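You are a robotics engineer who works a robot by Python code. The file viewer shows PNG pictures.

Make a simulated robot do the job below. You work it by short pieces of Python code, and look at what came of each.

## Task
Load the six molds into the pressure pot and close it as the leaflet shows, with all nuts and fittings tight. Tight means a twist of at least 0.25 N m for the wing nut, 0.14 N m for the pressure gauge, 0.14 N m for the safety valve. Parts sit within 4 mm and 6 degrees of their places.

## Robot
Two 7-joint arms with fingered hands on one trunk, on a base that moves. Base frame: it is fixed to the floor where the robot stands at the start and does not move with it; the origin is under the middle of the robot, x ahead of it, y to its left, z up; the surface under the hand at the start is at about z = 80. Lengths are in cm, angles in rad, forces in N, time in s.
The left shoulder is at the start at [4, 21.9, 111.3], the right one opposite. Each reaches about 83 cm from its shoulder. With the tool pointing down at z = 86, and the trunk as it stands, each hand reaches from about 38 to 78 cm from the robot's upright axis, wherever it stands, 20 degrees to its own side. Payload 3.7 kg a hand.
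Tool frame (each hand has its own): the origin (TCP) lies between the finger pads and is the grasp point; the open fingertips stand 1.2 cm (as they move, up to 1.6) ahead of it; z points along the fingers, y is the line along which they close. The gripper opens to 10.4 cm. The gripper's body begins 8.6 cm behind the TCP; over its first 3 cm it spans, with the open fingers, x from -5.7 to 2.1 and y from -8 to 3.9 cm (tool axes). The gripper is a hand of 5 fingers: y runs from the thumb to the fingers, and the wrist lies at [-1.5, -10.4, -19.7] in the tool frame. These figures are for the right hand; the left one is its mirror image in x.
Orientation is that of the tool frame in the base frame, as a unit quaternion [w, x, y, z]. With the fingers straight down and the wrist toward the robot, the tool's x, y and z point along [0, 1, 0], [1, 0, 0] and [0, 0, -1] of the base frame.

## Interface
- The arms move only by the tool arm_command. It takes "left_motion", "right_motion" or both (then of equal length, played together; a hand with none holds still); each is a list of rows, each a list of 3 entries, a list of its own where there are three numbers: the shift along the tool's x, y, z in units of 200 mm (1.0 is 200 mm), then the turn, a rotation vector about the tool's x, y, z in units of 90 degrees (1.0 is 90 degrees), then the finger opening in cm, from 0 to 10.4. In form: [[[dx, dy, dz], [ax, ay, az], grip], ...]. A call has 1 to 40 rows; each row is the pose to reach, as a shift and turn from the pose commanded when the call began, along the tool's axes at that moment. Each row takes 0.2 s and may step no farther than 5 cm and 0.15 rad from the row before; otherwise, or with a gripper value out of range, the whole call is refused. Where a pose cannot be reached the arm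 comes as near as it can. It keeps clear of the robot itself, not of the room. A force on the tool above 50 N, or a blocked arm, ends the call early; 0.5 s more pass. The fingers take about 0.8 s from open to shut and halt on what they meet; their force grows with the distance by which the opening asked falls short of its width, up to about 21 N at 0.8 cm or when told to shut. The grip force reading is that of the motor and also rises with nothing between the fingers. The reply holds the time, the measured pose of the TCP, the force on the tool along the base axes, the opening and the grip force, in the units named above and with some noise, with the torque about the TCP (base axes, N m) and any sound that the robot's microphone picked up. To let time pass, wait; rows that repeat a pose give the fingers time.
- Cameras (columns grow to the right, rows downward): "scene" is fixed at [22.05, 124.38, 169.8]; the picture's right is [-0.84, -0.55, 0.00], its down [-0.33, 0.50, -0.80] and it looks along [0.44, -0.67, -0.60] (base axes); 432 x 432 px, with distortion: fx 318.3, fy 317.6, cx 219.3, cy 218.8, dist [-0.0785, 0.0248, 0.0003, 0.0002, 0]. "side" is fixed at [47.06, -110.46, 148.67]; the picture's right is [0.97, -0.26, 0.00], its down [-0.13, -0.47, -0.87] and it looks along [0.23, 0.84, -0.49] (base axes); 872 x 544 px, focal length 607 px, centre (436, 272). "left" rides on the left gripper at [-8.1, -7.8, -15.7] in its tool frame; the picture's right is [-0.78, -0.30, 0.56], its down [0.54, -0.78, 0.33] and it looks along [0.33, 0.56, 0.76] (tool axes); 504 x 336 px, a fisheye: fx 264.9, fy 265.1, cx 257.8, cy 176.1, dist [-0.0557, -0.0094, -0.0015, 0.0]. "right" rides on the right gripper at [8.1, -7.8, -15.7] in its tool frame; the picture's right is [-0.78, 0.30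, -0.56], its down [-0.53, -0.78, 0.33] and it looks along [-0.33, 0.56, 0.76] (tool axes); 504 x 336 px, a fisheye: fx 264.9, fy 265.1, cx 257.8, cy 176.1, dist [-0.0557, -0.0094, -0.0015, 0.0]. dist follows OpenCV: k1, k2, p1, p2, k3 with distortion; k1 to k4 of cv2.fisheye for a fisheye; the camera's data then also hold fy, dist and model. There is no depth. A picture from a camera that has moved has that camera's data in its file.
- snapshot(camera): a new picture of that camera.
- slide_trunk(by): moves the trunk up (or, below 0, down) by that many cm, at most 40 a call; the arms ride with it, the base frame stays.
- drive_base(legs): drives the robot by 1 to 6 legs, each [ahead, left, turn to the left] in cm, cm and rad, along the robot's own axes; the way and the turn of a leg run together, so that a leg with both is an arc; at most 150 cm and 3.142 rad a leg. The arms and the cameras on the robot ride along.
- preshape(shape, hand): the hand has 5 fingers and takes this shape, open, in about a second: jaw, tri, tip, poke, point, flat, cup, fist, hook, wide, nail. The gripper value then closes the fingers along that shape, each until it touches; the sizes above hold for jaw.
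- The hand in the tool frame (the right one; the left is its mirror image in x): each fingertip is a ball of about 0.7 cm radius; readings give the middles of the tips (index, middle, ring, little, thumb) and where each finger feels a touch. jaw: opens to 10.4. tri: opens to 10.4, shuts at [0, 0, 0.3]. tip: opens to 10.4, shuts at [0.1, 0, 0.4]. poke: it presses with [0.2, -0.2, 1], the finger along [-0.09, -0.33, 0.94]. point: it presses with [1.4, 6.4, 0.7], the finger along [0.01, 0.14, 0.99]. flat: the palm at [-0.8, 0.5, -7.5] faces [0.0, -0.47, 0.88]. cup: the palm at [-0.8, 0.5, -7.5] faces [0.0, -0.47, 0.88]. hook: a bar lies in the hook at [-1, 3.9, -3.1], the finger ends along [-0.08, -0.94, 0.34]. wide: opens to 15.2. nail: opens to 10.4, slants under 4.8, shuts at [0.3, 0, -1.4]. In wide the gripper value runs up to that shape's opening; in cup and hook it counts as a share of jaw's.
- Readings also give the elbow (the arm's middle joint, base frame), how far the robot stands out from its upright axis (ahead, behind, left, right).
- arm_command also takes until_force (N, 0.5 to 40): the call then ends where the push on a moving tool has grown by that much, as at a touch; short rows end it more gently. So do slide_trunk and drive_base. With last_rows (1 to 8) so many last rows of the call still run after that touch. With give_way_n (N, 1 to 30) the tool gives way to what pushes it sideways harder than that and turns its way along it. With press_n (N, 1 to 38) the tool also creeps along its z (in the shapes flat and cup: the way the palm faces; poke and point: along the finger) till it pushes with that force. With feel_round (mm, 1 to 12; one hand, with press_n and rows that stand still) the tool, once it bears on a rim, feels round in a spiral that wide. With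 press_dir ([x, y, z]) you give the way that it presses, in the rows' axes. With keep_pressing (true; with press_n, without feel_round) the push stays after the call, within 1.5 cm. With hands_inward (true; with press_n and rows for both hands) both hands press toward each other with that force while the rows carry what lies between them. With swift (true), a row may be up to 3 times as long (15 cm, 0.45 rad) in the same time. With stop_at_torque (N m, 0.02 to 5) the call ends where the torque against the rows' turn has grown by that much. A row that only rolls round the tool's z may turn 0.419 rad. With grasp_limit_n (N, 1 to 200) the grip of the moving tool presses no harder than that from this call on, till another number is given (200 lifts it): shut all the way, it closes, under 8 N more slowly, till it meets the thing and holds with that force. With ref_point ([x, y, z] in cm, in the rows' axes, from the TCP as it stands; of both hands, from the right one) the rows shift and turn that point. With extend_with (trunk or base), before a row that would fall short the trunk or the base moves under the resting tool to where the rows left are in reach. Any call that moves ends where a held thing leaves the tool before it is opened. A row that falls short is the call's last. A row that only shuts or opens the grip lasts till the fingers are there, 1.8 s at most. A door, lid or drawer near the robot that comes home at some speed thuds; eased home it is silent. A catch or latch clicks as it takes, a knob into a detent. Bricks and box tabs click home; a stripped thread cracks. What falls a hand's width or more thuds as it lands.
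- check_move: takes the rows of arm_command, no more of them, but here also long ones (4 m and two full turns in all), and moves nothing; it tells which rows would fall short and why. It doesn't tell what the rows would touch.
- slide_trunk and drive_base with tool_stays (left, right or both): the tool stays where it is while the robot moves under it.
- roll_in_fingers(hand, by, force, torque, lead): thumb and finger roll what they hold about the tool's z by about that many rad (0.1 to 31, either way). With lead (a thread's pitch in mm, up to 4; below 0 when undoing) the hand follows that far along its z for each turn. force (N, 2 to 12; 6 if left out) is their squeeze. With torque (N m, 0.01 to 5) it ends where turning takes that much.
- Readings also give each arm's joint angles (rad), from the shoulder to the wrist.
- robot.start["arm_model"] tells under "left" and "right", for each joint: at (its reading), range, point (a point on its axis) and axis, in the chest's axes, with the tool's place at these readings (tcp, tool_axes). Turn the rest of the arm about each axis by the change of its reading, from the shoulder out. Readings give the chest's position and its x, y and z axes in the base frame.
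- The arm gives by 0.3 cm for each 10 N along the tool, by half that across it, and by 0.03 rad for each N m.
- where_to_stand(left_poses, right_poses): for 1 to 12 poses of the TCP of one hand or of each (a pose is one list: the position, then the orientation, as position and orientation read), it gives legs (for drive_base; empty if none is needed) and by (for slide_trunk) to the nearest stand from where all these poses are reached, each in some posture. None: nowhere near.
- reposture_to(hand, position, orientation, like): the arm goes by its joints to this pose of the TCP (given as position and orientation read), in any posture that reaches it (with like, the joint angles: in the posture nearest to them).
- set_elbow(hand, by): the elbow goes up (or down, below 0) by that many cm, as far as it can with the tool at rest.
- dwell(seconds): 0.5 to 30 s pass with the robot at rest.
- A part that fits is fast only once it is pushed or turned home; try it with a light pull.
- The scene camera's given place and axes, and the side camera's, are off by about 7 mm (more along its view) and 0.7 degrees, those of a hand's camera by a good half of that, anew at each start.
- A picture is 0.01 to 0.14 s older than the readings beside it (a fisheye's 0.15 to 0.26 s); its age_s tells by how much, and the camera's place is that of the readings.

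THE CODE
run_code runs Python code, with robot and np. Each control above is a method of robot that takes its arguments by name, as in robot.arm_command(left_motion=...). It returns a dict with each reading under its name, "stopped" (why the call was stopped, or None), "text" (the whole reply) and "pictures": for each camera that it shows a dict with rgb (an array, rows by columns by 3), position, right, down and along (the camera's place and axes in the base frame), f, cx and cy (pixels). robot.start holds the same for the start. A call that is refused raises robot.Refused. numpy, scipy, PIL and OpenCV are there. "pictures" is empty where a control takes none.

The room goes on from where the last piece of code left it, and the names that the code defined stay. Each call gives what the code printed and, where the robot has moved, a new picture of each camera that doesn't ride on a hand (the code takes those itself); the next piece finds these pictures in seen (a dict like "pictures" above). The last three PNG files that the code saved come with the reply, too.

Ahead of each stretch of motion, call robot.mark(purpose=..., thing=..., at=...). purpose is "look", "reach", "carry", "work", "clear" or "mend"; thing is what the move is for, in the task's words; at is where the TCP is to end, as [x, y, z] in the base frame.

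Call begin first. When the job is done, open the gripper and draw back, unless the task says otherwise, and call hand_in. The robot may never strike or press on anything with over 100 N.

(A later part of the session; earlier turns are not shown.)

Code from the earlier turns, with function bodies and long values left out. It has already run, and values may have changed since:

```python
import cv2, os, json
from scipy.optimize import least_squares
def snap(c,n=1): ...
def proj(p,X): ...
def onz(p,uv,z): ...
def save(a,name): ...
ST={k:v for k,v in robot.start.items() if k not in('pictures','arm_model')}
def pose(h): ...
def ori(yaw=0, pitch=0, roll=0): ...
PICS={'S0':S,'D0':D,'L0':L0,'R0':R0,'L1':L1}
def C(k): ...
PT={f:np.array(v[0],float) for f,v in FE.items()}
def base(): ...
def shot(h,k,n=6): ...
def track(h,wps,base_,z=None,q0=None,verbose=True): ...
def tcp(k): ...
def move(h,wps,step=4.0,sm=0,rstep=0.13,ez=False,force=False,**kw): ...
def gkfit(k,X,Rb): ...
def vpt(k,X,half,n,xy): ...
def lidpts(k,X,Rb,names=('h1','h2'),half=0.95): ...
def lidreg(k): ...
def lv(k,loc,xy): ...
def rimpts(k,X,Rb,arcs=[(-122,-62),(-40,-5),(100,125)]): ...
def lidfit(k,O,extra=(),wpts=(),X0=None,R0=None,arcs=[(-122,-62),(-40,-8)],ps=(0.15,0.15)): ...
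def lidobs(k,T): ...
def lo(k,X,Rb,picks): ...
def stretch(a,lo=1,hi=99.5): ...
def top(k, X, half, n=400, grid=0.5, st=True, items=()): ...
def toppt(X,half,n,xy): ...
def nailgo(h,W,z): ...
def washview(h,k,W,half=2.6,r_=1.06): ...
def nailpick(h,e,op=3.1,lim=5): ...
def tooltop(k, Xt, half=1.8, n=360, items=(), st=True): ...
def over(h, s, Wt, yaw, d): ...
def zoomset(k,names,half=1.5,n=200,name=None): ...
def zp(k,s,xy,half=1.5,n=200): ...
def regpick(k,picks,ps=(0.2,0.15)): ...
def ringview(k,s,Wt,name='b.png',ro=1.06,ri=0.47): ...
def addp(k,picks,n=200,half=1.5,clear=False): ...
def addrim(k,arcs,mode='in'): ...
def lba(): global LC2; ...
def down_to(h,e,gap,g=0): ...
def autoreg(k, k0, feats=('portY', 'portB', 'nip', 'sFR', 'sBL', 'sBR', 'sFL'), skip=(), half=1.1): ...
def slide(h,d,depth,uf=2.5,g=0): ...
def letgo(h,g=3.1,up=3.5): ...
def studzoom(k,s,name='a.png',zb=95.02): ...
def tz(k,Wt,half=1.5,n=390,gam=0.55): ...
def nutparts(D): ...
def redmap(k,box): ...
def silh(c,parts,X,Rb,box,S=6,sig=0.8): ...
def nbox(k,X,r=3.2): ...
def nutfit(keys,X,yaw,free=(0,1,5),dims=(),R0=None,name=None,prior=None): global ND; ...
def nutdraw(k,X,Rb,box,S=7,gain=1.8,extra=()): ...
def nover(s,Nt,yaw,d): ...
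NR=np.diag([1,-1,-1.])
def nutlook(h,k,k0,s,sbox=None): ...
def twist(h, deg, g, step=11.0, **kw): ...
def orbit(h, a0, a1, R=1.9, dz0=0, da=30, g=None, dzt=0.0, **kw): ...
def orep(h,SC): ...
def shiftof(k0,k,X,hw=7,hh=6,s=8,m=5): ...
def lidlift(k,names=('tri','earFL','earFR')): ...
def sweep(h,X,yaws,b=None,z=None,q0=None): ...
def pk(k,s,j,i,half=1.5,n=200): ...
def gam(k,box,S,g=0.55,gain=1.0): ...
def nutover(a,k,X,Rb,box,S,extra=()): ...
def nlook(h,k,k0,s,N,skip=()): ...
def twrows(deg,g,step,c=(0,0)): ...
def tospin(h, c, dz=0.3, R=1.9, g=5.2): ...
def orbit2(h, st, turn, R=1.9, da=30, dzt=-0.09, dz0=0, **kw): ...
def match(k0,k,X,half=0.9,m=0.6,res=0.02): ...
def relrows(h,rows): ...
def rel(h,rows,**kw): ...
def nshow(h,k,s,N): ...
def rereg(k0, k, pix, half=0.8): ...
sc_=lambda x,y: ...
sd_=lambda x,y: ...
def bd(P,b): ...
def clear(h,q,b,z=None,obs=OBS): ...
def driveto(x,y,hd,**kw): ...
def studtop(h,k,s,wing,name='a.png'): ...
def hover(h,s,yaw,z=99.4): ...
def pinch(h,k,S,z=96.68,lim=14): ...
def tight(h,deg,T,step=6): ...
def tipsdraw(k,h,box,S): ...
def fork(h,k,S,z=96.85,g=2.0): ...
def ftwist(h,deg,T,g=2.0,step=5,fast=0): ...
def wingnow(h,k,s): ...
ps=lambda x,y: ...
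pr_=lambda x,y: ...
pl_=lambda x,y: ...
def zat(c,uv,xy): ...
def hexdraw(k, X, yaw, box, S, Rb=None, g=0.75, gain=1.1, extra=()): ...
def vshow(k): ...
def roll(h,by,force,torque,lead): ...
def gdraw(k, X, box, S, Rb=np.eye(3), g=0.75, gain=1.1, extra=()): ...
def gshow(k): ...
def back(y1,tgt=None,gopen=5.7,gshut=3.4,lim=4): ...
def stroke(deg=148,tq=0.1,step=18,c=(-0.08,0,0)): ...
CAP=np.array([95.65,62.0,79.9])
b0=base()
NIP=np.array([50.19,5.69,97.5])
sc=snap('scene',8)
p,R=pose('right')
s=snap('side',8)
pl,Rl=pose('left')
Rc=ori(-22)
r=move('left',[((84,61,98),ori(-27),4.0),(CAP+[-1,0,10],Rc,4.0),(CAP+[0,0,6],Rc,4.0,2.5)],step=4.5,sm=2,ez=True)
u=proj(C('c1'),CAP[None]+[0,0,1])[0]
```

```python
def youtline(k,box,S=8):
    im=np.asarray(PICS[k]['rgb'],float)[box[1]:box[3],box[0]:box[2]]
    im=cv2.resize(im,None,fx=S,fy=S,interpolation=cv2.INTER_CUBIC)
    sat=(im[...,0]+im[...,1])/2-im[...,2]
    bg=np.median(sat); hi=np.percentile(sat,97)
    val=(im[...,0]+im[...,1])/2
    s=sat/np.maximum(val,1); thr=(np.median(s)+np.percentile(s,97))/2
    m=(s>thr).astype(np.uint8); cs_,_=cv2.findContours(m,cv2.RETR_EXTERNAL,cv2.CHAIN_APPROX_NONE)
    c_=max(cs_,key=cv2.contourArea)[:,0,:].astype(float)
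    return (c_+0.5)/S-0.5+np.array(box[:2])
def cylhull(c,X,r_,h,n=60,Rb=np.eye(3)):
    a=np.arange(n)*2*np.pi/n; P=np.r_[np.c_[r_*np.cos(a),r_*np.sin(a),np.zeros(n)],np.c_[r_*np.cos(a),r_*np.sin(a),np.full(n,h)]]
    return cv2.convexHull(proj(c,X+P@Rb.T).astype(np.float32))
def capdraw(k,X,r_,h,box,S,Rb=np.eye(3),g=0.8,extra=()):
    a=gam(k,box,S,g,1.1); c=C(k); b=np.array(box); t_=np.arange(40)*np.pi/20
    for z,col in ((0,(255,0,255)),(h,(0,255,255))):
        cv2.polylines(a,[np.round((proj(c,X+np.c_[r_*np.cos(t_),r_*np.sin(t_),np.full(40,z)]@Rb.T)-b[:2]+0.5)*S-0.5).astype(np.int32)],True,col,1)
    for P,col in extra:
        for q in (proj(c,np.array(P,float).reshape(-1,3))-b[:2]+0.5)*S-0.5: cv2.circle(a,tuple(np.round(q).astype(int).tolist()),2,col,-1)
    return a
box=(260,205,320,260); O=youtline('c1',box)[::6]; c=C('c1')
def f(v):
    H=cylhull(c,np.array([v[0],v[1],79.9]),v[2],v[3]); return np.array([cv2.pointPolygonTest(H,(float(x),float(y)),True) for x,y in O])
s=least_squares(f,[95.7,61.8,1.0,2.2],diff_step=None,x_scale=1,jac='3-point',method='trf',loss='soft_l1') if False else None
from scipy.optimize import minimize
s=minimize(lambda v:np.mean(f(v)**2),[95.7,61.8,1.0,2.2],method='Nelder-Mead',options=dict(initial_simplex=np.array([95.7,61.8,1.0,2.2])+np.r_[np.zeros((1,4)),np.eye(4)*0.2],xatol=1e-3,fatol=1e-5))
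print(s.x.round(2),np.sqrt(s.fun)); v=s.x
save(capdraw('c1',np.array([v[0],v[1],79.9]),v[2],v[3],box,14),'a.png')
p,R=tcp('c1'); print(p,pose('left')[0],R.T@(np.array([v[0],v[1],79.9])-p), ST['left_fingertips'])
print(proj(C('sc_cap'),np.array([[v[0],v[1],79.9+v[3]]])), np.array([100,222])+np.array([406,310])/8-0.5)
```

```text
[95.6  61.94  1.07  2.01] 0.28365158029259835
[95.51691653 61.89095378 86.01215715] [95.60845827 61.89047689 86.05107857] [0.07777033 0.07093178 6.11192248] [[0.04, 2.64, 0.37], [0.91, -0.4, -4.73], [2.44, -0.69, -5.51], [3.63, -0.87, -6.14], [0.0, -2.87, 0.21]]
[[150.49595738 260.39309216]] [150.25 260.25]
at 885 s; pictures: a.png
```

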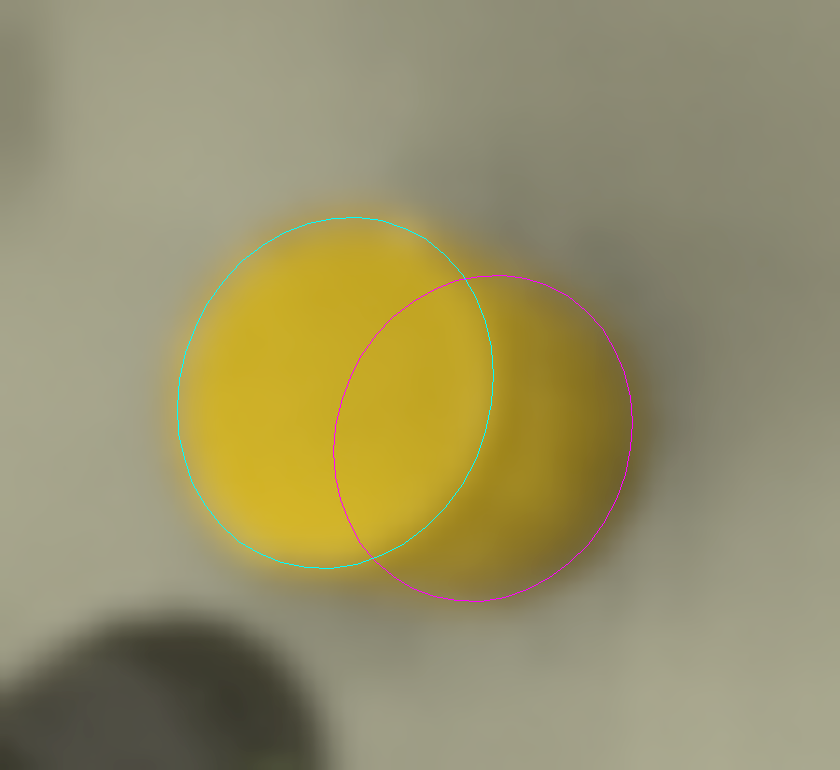

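```python
d=np.array([v[0],v[1],0])-np.r_[p[:2],0]-R@np.array([0.03,0.0,0]); dz=81.5-86.03
print(d)
r=rel('left',[(d*0.5+[0,0,-1.5],0,3.6),(d+[0,0,-3.0],0,3.4),(d+[0,0,-4.0],0,3.4),(d+[0,0,dz],0,3.4)],until_force=4)
print(r['stopped'])
shot('left','c2'); c=C('c2'); p,R=tcp('c2')
u=proj(c,np.array([[v[0],v[1],81]]))[0]; box=(int(u[0])-55,int(u[1])-55,int(u[0])+45,int(u[1])+45)
save(capdraw('c2',np.array([v[0],v[1],79.9]),v[2],v[3],box,9),'a.png'); print(p,R.T@(np.array([v[0],v[1],79.9])-p))
```

```text
[6.68938449e-02 1.80493990e-02 2.91141610e-05]
left p [95.66, 62.04, 81.28] ypr [-22.0, -0.2, 0.1] F [0.0, -0.9, -0.1] T [-0.02, 0.0, -0.03] w 3.07 gf 0.0 q [1.52, 0.58, -1.88, 0.81, 1.94, -0.67, -0.27]
None
[95.60845466 62.00145953 81.28615039] [-0.06404105  0.01688458  1.38614043]
at 887 s; pictures: scene, side, a.png
```

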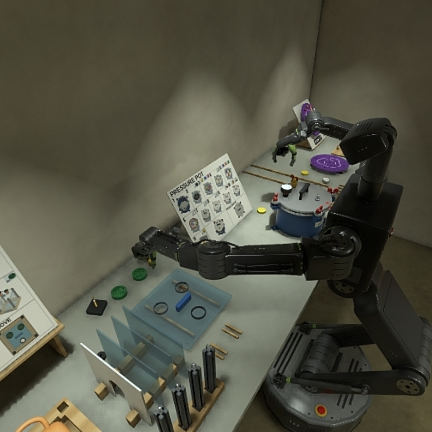

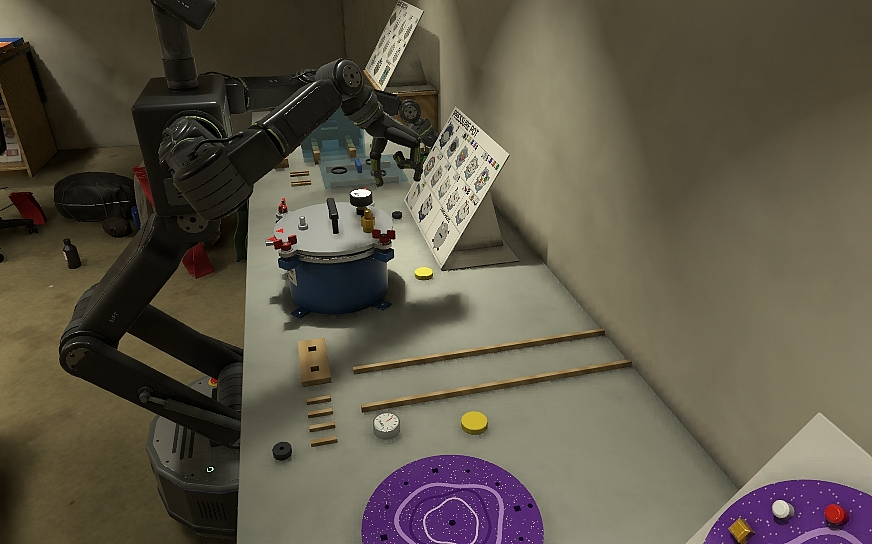

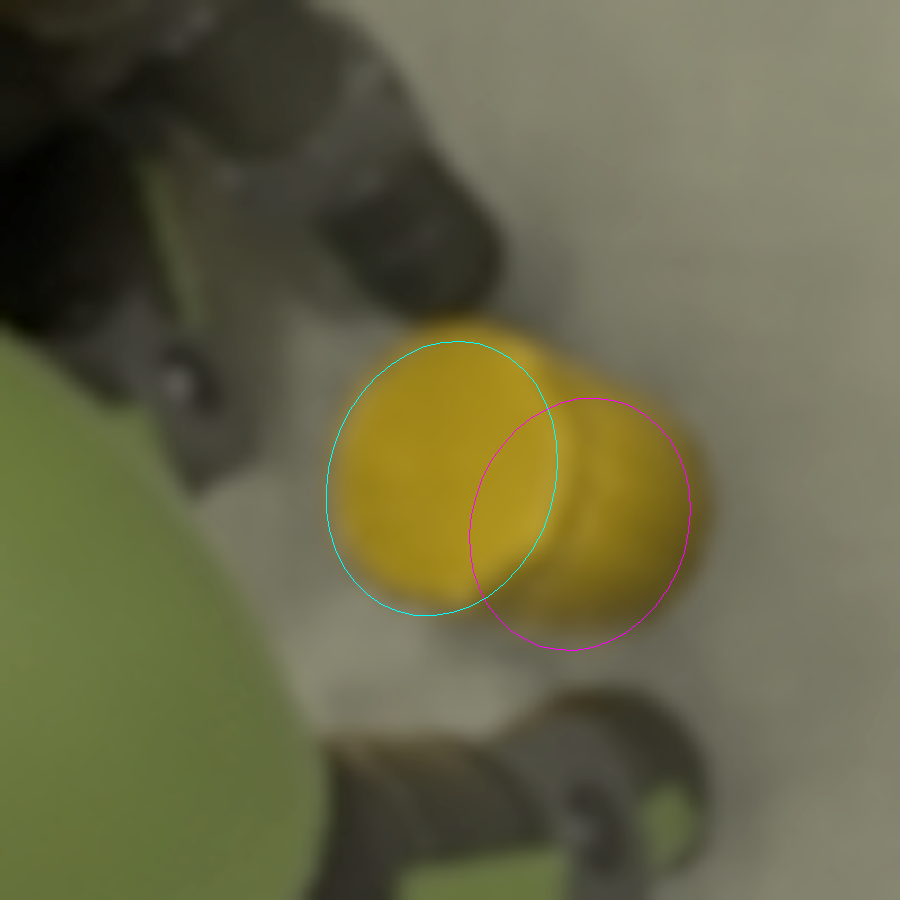

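```python
def capfit(k,box,X0,z=None,free=(0,1,2),r0=1.07,h0=2.01,mask=None):
    O=youtline(k,box)[::6]; c=C(k)
    if mask is not None: O=O[mask(O)]
    x0=np.array([X0[0],X0[1],X0[2],r0,h0]); free=list(free)
    def f(w):
        v=x0.copy(); v[free]=w; H=cylhull(c,v[:3],v[3],v[4]); e=np.array([cv2.pointPolygonTest(H,(float(x),float(y)),True) for x,y in O]); return np.mean(np.sqrt(1+(e/0.4)**2)-1)
    s=minimize(f,x0[free],method='Nelder-Mead',options=dict(initial_simplex=x0[free]+np.r_[np.zeros((1,len(free))),np.eye(len(free))*0.15],xatol=1e-3,fatol=1e-6))
    v=x0.copy(); v[free]=s.x; p,R=tcp(k); print(k,v.round(2),round(s.fun,3),'tool',(R.T@(v[:3]-p)).round(2)); return v
print(box)
for z in (79.7,79.9,80.1): capfit('c2',box,[95.6,61.9,z],free=(0,1,3,4))
capfit('c2',box,[95.6,61.9,79.9],free=(0,1,2))
print(ST['left_fingertips'])
```

```text
(204, 169, 304, 269)
c2 [95.68 61.82 79.7   1.05  2.17] 0.796 tool [-0.14  0.14  1.59]
c2 [95.56 61.77 79.9   1.04  2.15] 0.796 tool [-0.23  0.05  1.39]
c2 [95.45 61.71 80.1   1.02  2.12] 0.796 tool [-0.33 -0.04  1.19]
c2 [95.59 61.77 79.95  1.07  2.01] 0.864 tool [-0.22  0.07  1.33]
[[0.04, 2.47, 0.39], [0.91, -0.4, -4.73], [2.44, -0.69, -5.51], [3.64, -0.89, -6.17], [-0.02, -2.49, 0.37]]
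at 887 s; pictures: none, as the robot has not moved
```

```python
p,R=pose('left'); d=R@np.array([-0.12,0.03,0])+[0,0,0.08]
r=rel('left',[(d,0,2.9),(d,0,0.8),(d,0,0.8),(d,0,0.8)],grasp_limit_n=8)
print(ST['left_fingertips'])
shot('left','c3'); 
save(gam('c3',box,9,0.7,1.1),'a.png')
```

```text
left p [95.57, 61.98, 81.37] ypr [-22.0, -0.2, 0.1] F [0.3, 0.2, 0.4] T [-0.01, 0.01, 0.02] w 1.96 gf 8.2 q [1.52, 0.58, -1.88, 0.82, 1.94, -0.67, -0.27]
      {'left_mean force': [0.04, -0.2, 0.03], 'left_touch': [[-0.11, 1.03, 0.33], None, None, None, [-0.11, -1.07, 0.18]]}
[[-0.09, 1.43, 0.42], [0.9, -0.26, -5.52], [2.48, -0.73, -6.31], [3.61, -0.66, -6.84], [0.0, -1.59, 0.17]]
at 889 s; pictures: scene, side, a.png
```

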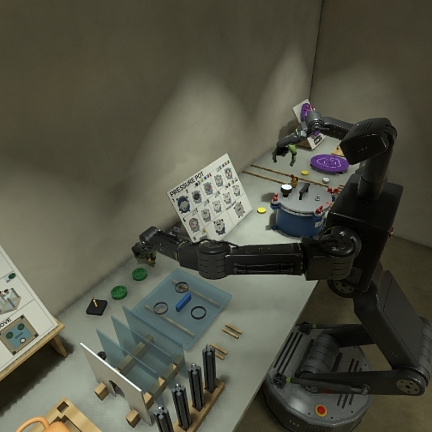

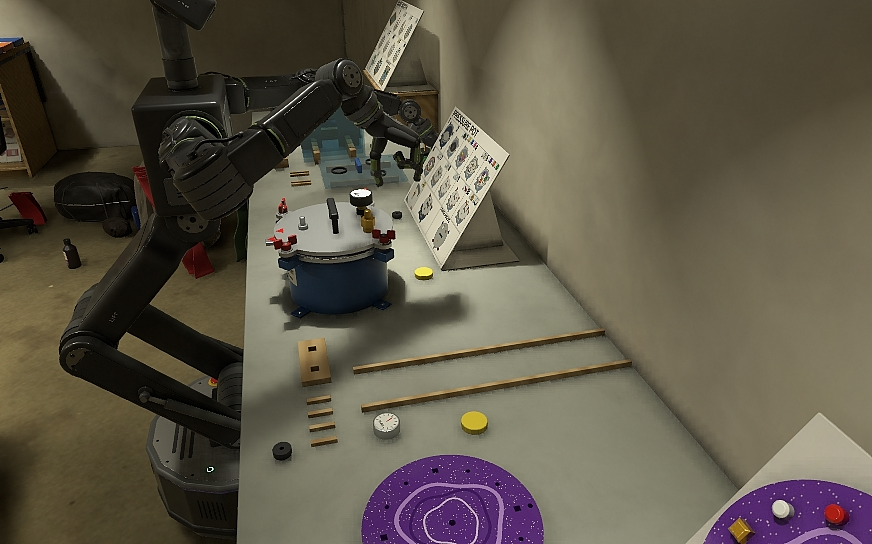

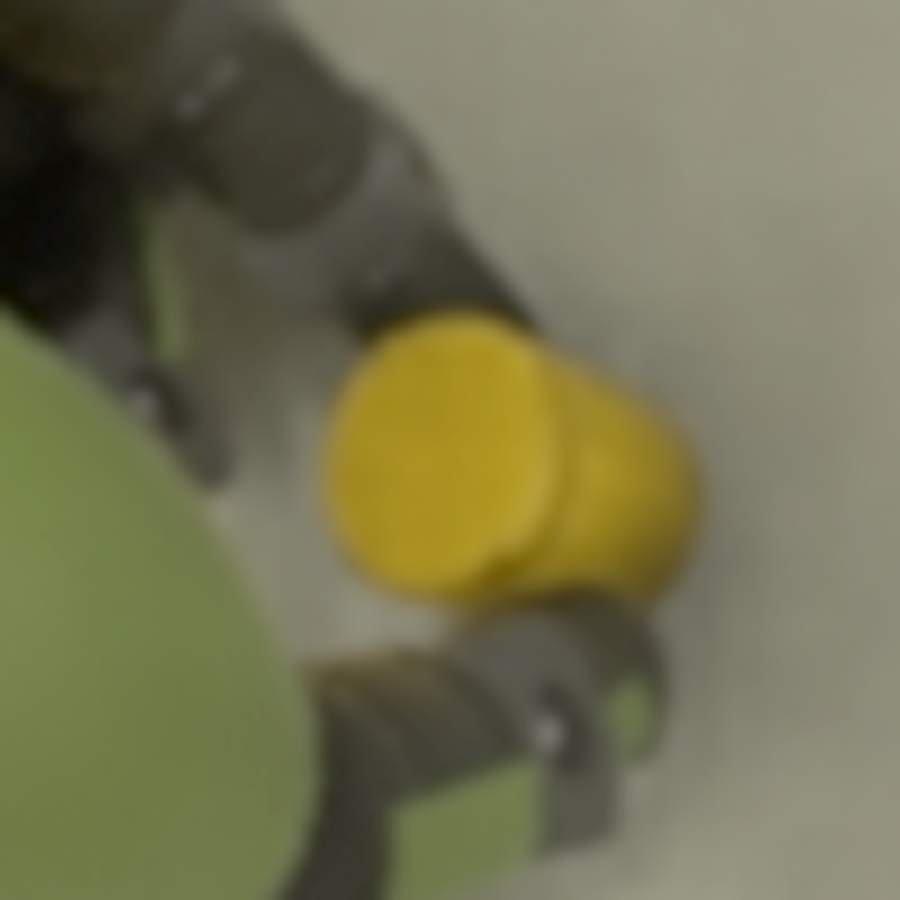

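```python
NIP=np.array([50.19,5.69,97.5])
robot.mark(purpose='carry',thing='yellow cap',at=(NIP+[0,0,-0.3]).round(1).tolist())
p,R=pose('left')
r=move('left',[(p+[0,0,4],R,0.8,2.0),(p+[-5,-0.5,13],ori(-26),0.8),((71,54,105),ori(-42),0.8)],step=4.5,sm=2)
shot('left','c4'); save(gam('c4',box,9,0.7,1.1),'a.png')
assert r['left_grip_width']>1.3
r=driveto(9,6,0); print(r['stopped'])
shot('left','c5'); save(gam('c5',(0,0,504,336),2,0.8,1.1),'b.png')
```

```text
left p [71.17, 54.06, 105.36] ypr [-41.8, 0.3, -0.2] F [0.3, -0.3, 0.9] T [0.0, 0.0, 0.0] w 1.96 gf 8.0 q [2.24, 1.1, -1.89, 1.97, 1.87, -1.07, 0.14]
      {'left_touch': [[0.01, 1.02, 0.38], None, None, None, [-0.14, -0.98, 0.23]]}
base [9.06, 4.48, 0.001] chest [8.58, 4.19, 110.71]
left p [52.8, 24.89, 105.58] ypr [-41.9, 0.5, 0.3] F [0.4, -0.4, -0.3] T [0.05, -0.04, 0.01] w 1.96 gf 8.0 q [2.24, 1.1, -1.89, 1.98, 1.86, -1.07, 0.14]
right p [50.55, -28.8, 105.95] ypr [5.0, 0.4, 0.2] F [0.0, -0.4, 1.0] T [0.06, -0.03, 0.0] w 5.99 gf 0.1 q [2.29, 1.38, -1.82, 2.09, -1.61, 1.37, -2.51]
      {'left_touch': [[-0.03, 1.02, 0.36], None, None, None, [0.01, -0.99, 0.13]]}
None
at 894 s; pictures: scene, side, a.png, b.png
```

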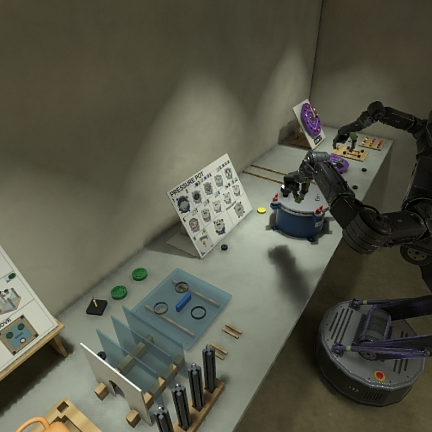

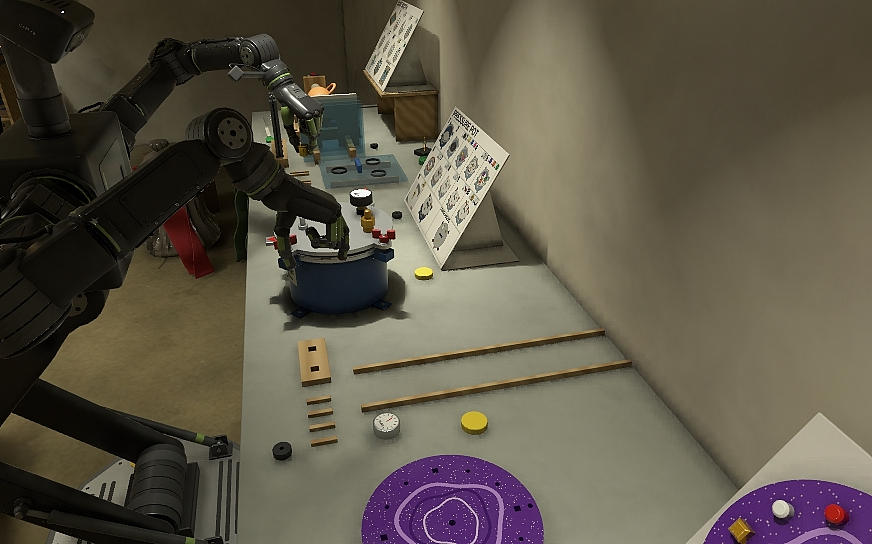

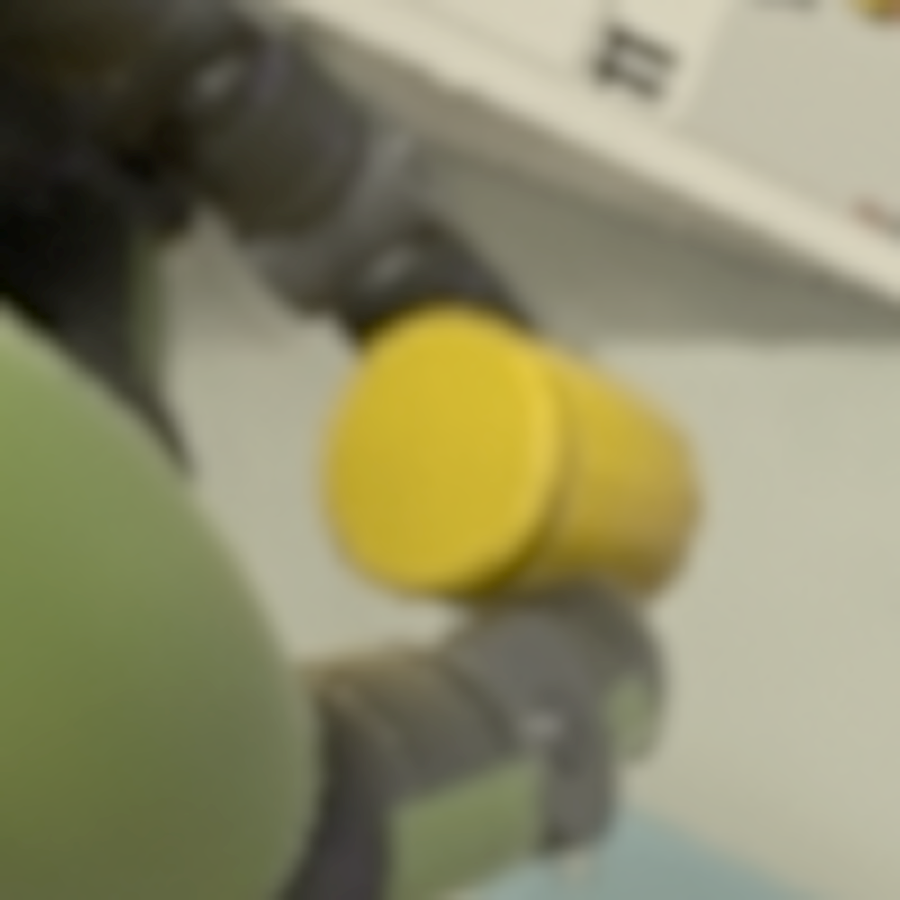

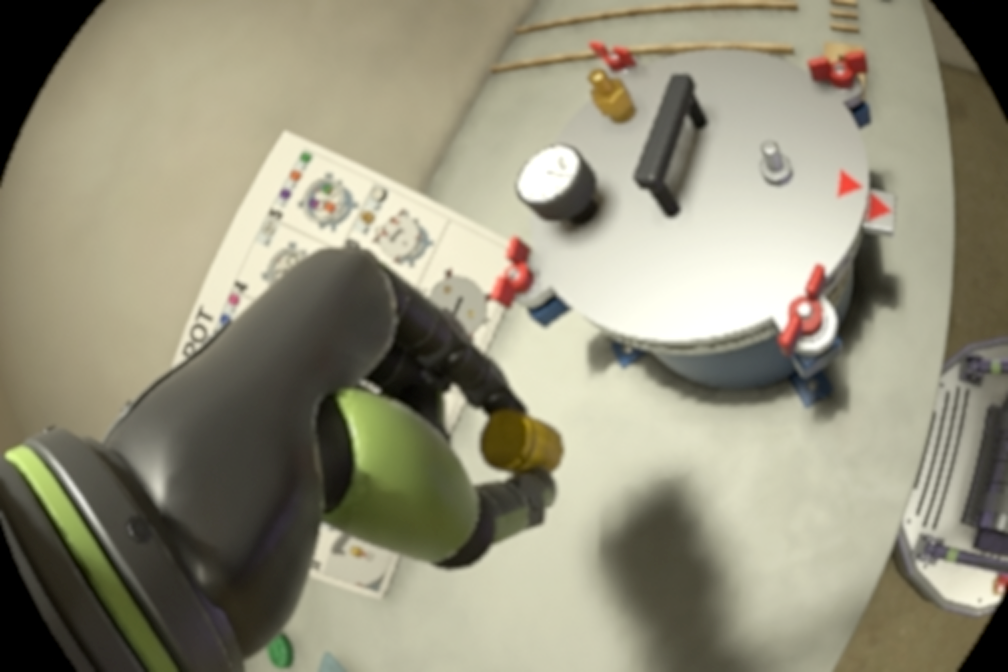

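```python
zoomset('c5',['sFL','nip','sFR','sBL'],half=1.5,n=240,name='a.png')
p,R=tcp('c4'); c=C('c4')
ut=np.array([204,169])+np.array([441,453])/9-0.5
for z in (-0.8,-0.7,-0.6,-0.5):
    X=onz(c,ut,p[2]-z); print(z,(R.T@(X-p)).round(2))
X=onz(c,ut,p[2]+0.62); Rb=R@NR
save(capdraw('c4',X+R@np.array([0,0,2.1]),1.07,2.1,box,9,Rb=Rb),'b.png')
# nipple seen from the side, before the cap goes on
u=proj(C('s_g15'),NIP[None])[0]; print(u)
save(capdraw('s_g15',NIP-[0,0,1.7],0.55,1.7,(285,208,320,238),24),'c.png')
```

```text
-0.8 [-0.25  0.09 -0.8 ]
-0.7 [-0.2   0.14 -0.7 ]
-0.6 [-0.14  0.19 -0.6 ]
-0.5 [-0.09  0.25 -0.5 ]
[302.08767   216.6837714]
at 894 s; pictures: a.png, b.png, c.png
```

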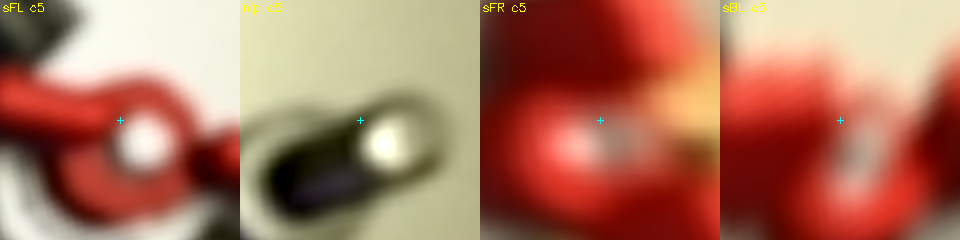

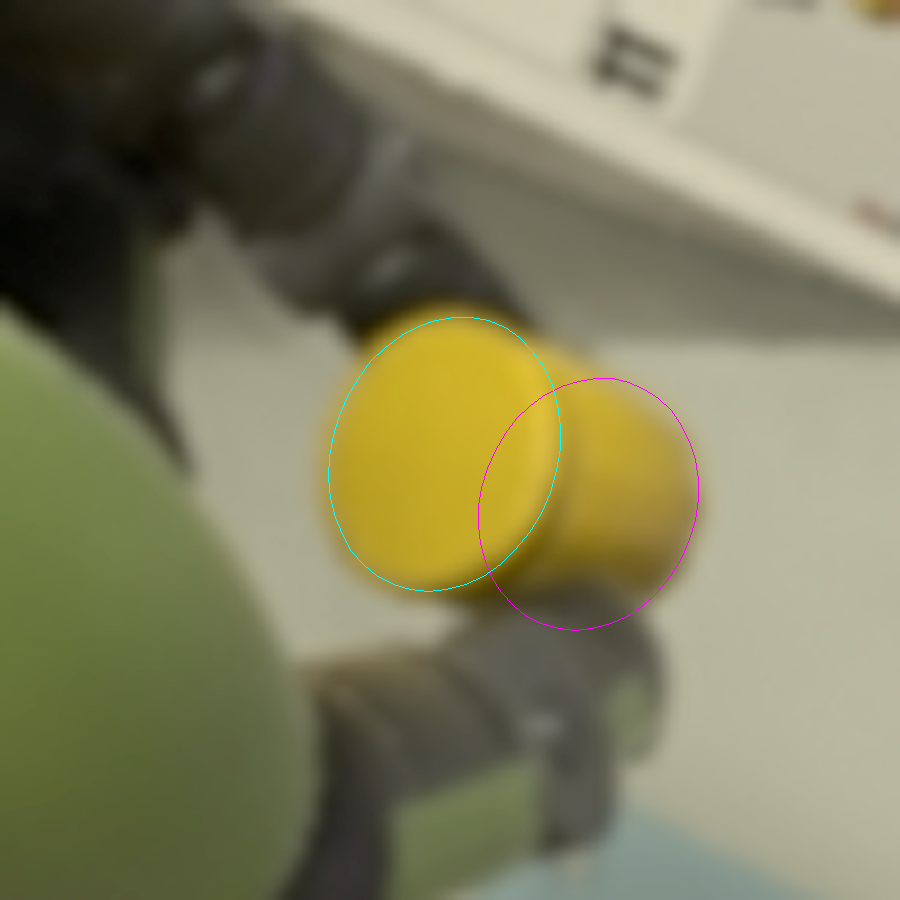

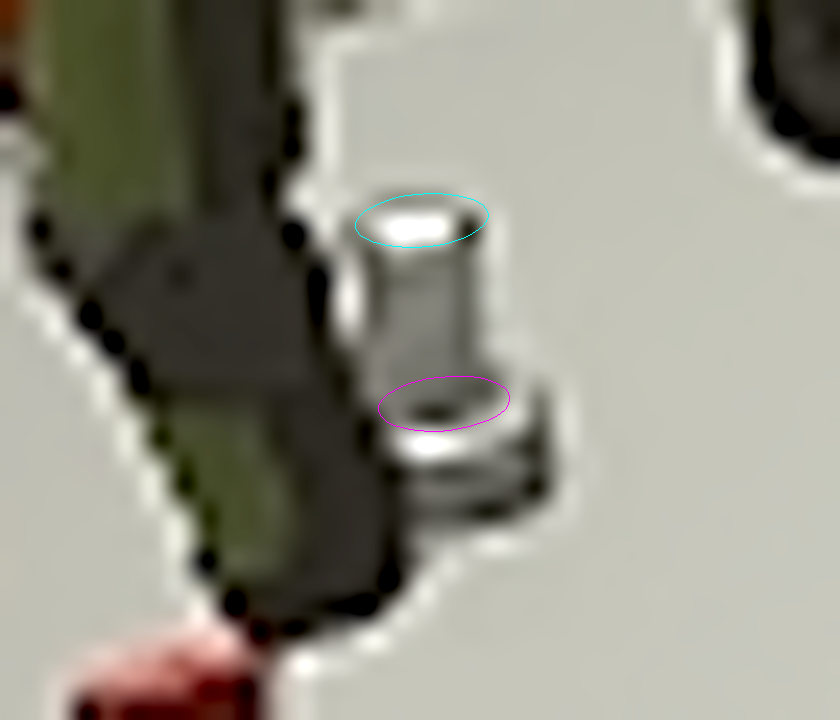

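```python
CB=np.array([-0.12,0.12,1.45]); Rn=ori(-58); NL=np.array([49.87,5.3,97.5])
t=NL+[0,0,2.5]-Rn@CB
r=move('left',[((50.5,10,105),ori(-55),0.8),(t+[0,0,1.5],Rn,0.8,2.5),(t,Rn,0.8,1.0)],step=4,sm=2,ez=True)
shot('left','c6'); p,R=tcp('c6')
zoomset('c6',['sFL','nip','sFR'],half=1.5,n=240,name='a.png')
bx=(215,175,325,275)
save(capdraw('c6',p+R@CB,1.05,2.1,bx,9,extra=[(NL,(0,255,0)),(NL-[0,0,1.7],(255,0,0))]),'b.png')
PICS['s_c6']=snap('side',8); save(capdraw('s_c6',p+R@CB,1.05,2.1,(280,190,325,235),18,extra=[(NIP,(0,255,0))]),'c.png')
```

```text
left p [50.12, 5.48, 101.19] ypr [-58.2, -0.2, -0.0] F [-0.3, 0.6, -0.7] T [-0.01, -0.03, 0.0] w 1.96 gf 8.1 q [2.12, 0.6, -1.87, 2.0, 1.76, -0.81, 0.39]
      {'left_touch': [[-0.04, 1.02, 0.27], None, None, None, [-0.13, -1.06, 0.22]]}
at 896 s; pictures: scene, side, a.png, b.png, c.png
```

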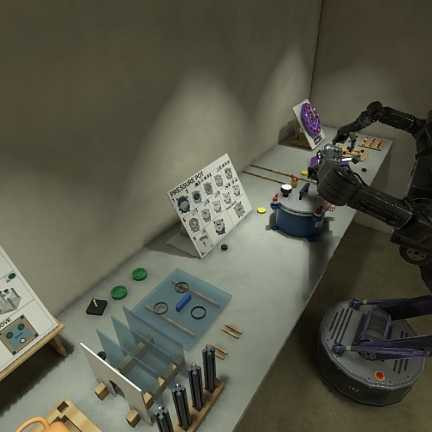

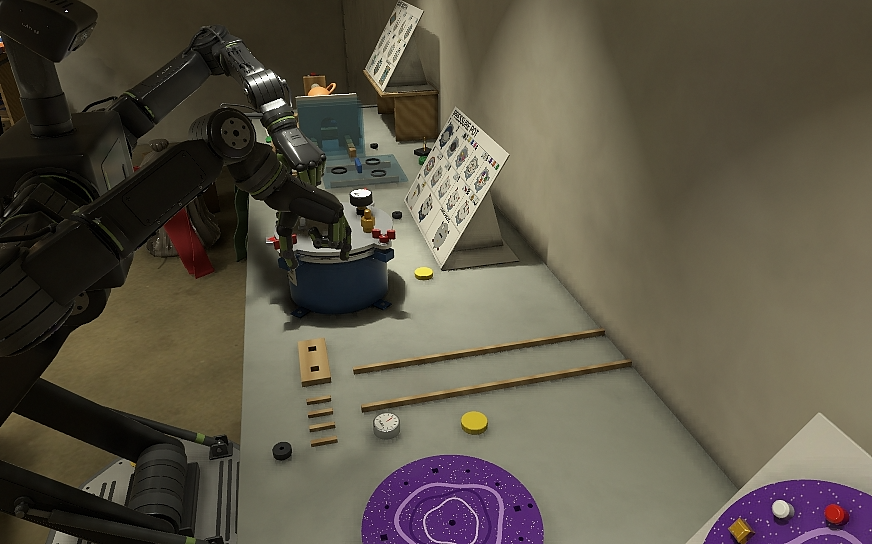

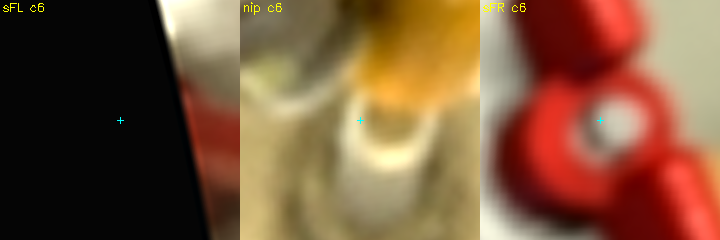

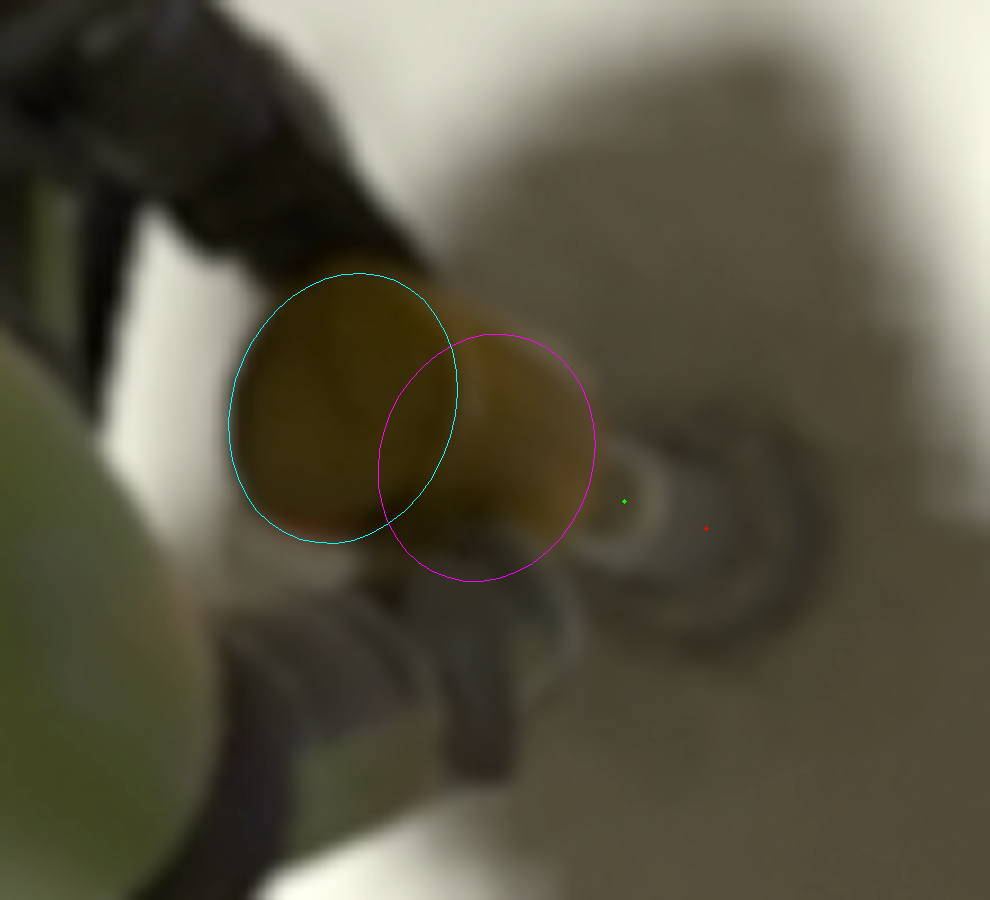

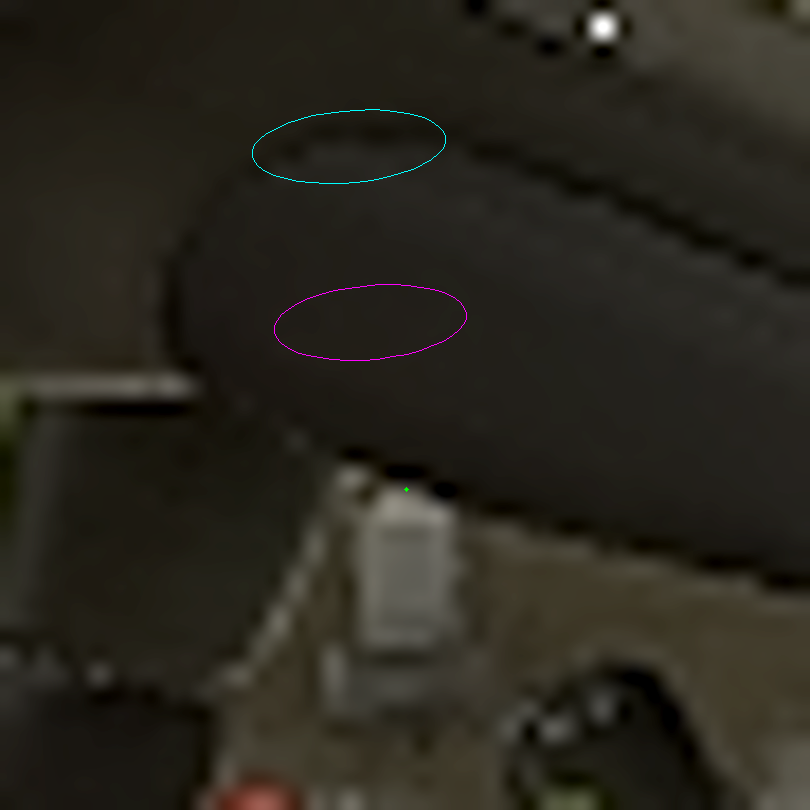

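```python
p,R=tcp('c6'); c=C('c6'); CB=np.array([-0.14,0.19,1.47])
print('cap',(p+R@CB).round(2),p.round(2))
a=top('c6',NIP,2.0,600); a=np.clip(255*((a.astype(float)-a.min())/(a.max()-a.min()))**0.9,0,255).astype(np.uint8)
cv2.drawMarker(a,(300,300),(0,255,255),cv2.MARKER_CROSS,9,1)
b=top('c6',NIP-[0,0,1.75],2.0,600); cv2.drawMarker(b,(300,300),(0,255,255),cv2.MARKER_CROSS,9,1)
save(np.concatenate([a,b],1),'a.png')
save(gam('c6',(0,0,504,336),2,0.7,1.1),'b.png')
print({k:np.round(v_,2).tolist() for k,v_ in PT.items()})
```

```text
cap [50.03  5.22 99.7 ] [ 50.05   5.46 101.17]
{'yd1': [75.31, 5.89, 80.45], 'yd2': [71.34, -42.36, 80.53], 'green': [62.13, -15.0, 81.81], 'orange': [45.08, -49.23, 81.58], 'blue': [49.73, 57.8, 81.69], 'purple': [44.4, 71.77, 81.57], 'yellow': [75.59, 54.3, 81.55], 'cap': [95.59, 61.85, 81.3], 'rP': [84.76, -3.79, 80.7], 'rO': [89.65, -12.56, 80.74], 'rG': [94.82, -3.94, 80.74], 'w1': [72.28, 14.26, 80.0], 'w2': [70.09, -29.63, 80.03], 'knob': [76.16, 38.55, 80.5], 'knob2': [42.0, -40.0, 80.7], 'pB': [63.08, 38.45, 81.1], 'pY': [62.94, 29.44, 81.39], 'tri': [45.75, 34.18, 80.68], 'nB': [73.0, 32.5, 80.8], 'nA': [73.8, -15.0, 80.8], 'nC': [61.6, 52.0, 80.8], 'rY': [86.11, -56.0, 80.84], 'TL': [95.34, 48.64, 106.32], 'TR': [94.69, 6.7, 106.37], 'BL': [80.33, 48.76, 80.41], 'BR': [79.94, 6.98, 80.36], 'rK': [96.25, -56.14, 80.73], 'rB': [91.04, -64.81, 80.81], 'wt': [89.77, -6.77, 80.31], 'bt': [91.13, -58.99, 80.23], 'h1': [64.92, 23.64, 80.75], 'h2': [46.37, 25.22, 80.77], 'h3': [46.63, 43.13, 80.55], 'h4': [65.9, 43.6, 81.3], 'pink': [97.69, 55.01, 81.51], 'sBL': [65.03, 15.61, 96.74], 'w3': [57.3, 52.0, 80.8], 'w4': [76.13, 44.32, 80.99], 'sBR': [64.67, -4.81, 96.74], 'sFL': [46.52, 14.55, 96.75], 'sFR': [46.22, -3.25, 96.74], 'rib': [65.75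, 5.33, 91.92], 'tY': [59.14, 10.46, 82.02], 'tK': [59.09, 0.44, 81.91], 'tB': [50.48, 5.71, 81.97], 'pin': [56.18, 5.57, 89.65], 'pin2': [56.21, 5.67, 89.62], 'mB': [50.44, 5.72, 84.77], 'mK': [58.98, 0.68, 84.59], 'pin3': [56.21, 5.68, 89.62], 'post': [56.26, 5.69, 91.51], 'portY': [62.61, 1.0, 96.27], 'nip': [50.04, 5.69, 97.5], 'portB': [62.79, 9.94, 96.22], 'hFR': [46.24, -3.3, 95.0]}
at 896 s; pictures: a.png, b.png
```

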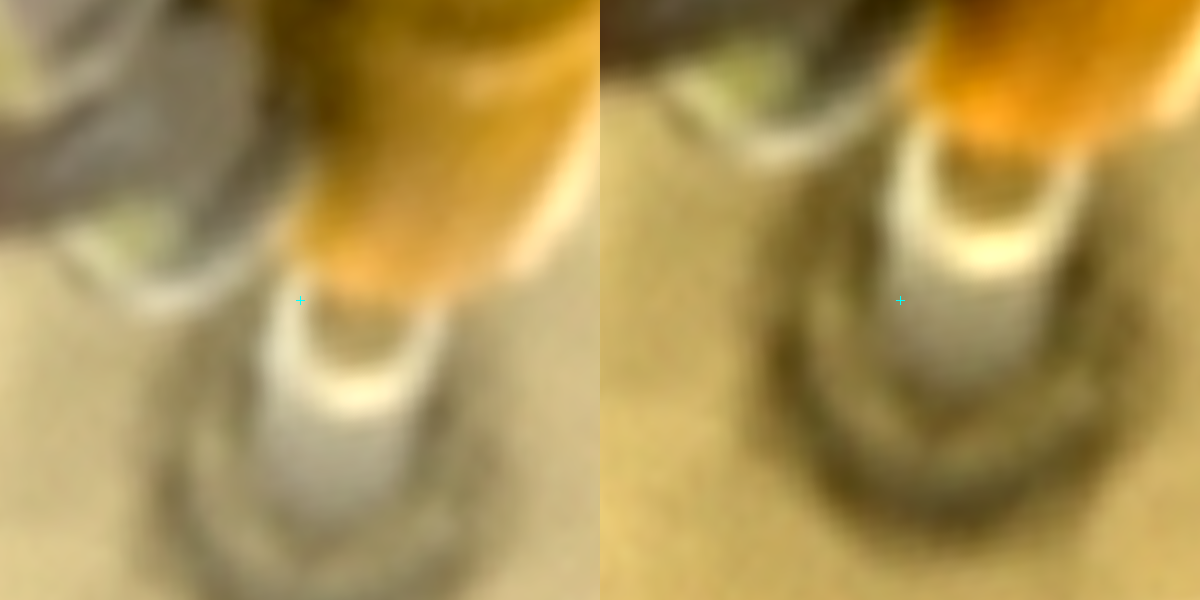

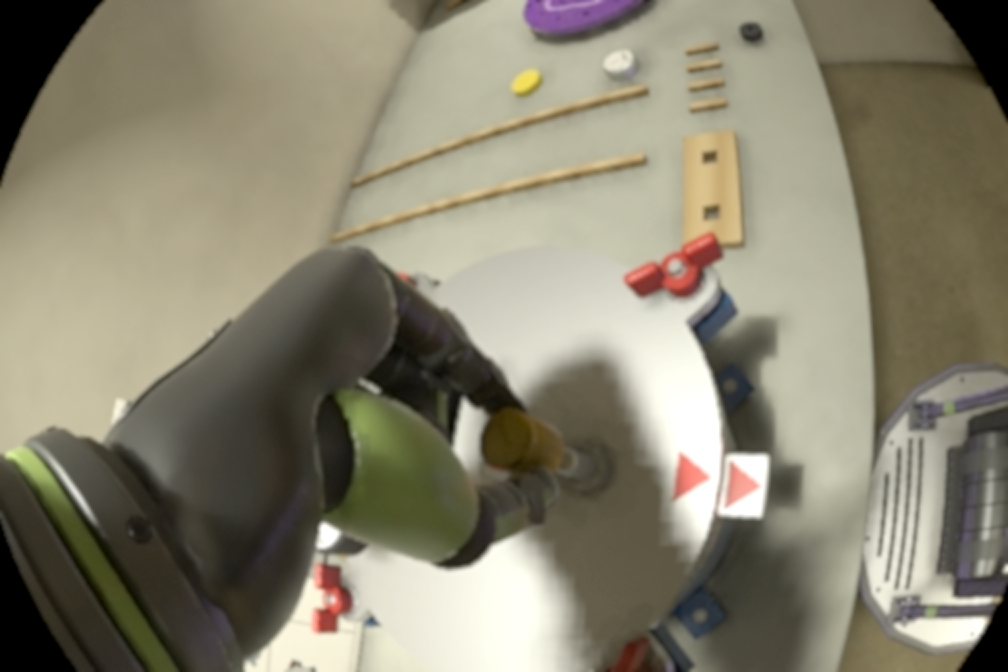

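```python
robot.mark(purpose='work',thing='yellow cap',at=[50.1,5.5,97.3])
d=np.array([0.0,0.06,0])
r=rel('left',[(d+[0,0,-z],0,0.8) for z in (0.8,1.5,1.9,2.2,2.5,2.8,3.1,3.4,3.7,4.0)],until_force=3,grasp_limit_n=14)
print(r['stopped'],[l for l in r['text'].split('\n') if 'sound' in l or 'click' in l])
def cshow(k):
    shot('left',k); p,R=tcp(k); print('cap bottom',(p+R@CB).round(2))
    save(capdraw(k,p+R@CB,1.05,2.1,bx,9,g=0.6,extra=[(np.array([50.04,5.3,95.75]),(255,0,0))]),'b.png')
    PICS['s_'+k]=snap('side',8); save(capdraw('s_'+k,p+R@CB,1.05,2.1,(280,190,325,235),18,g=0.6,extra=[(NIP,(0,255,0))]),'c.png')
cshow('c7')
```

```text
left p [50.18, 5.47, 97.53] ypr [-58.3, 0.1, 0.0] F [2.3, 0.6, 8.1] T [-0.1, -0.04, 0.01] w 1.44 gf 14.1 q [2.06, 0.6, -1.92, 2.03, 1.63, -0.75, 0.46]
None []
cap bottom [50.06  5.25 96.03]
at 899 s; pictures: scene, side, b.png, c.png
```

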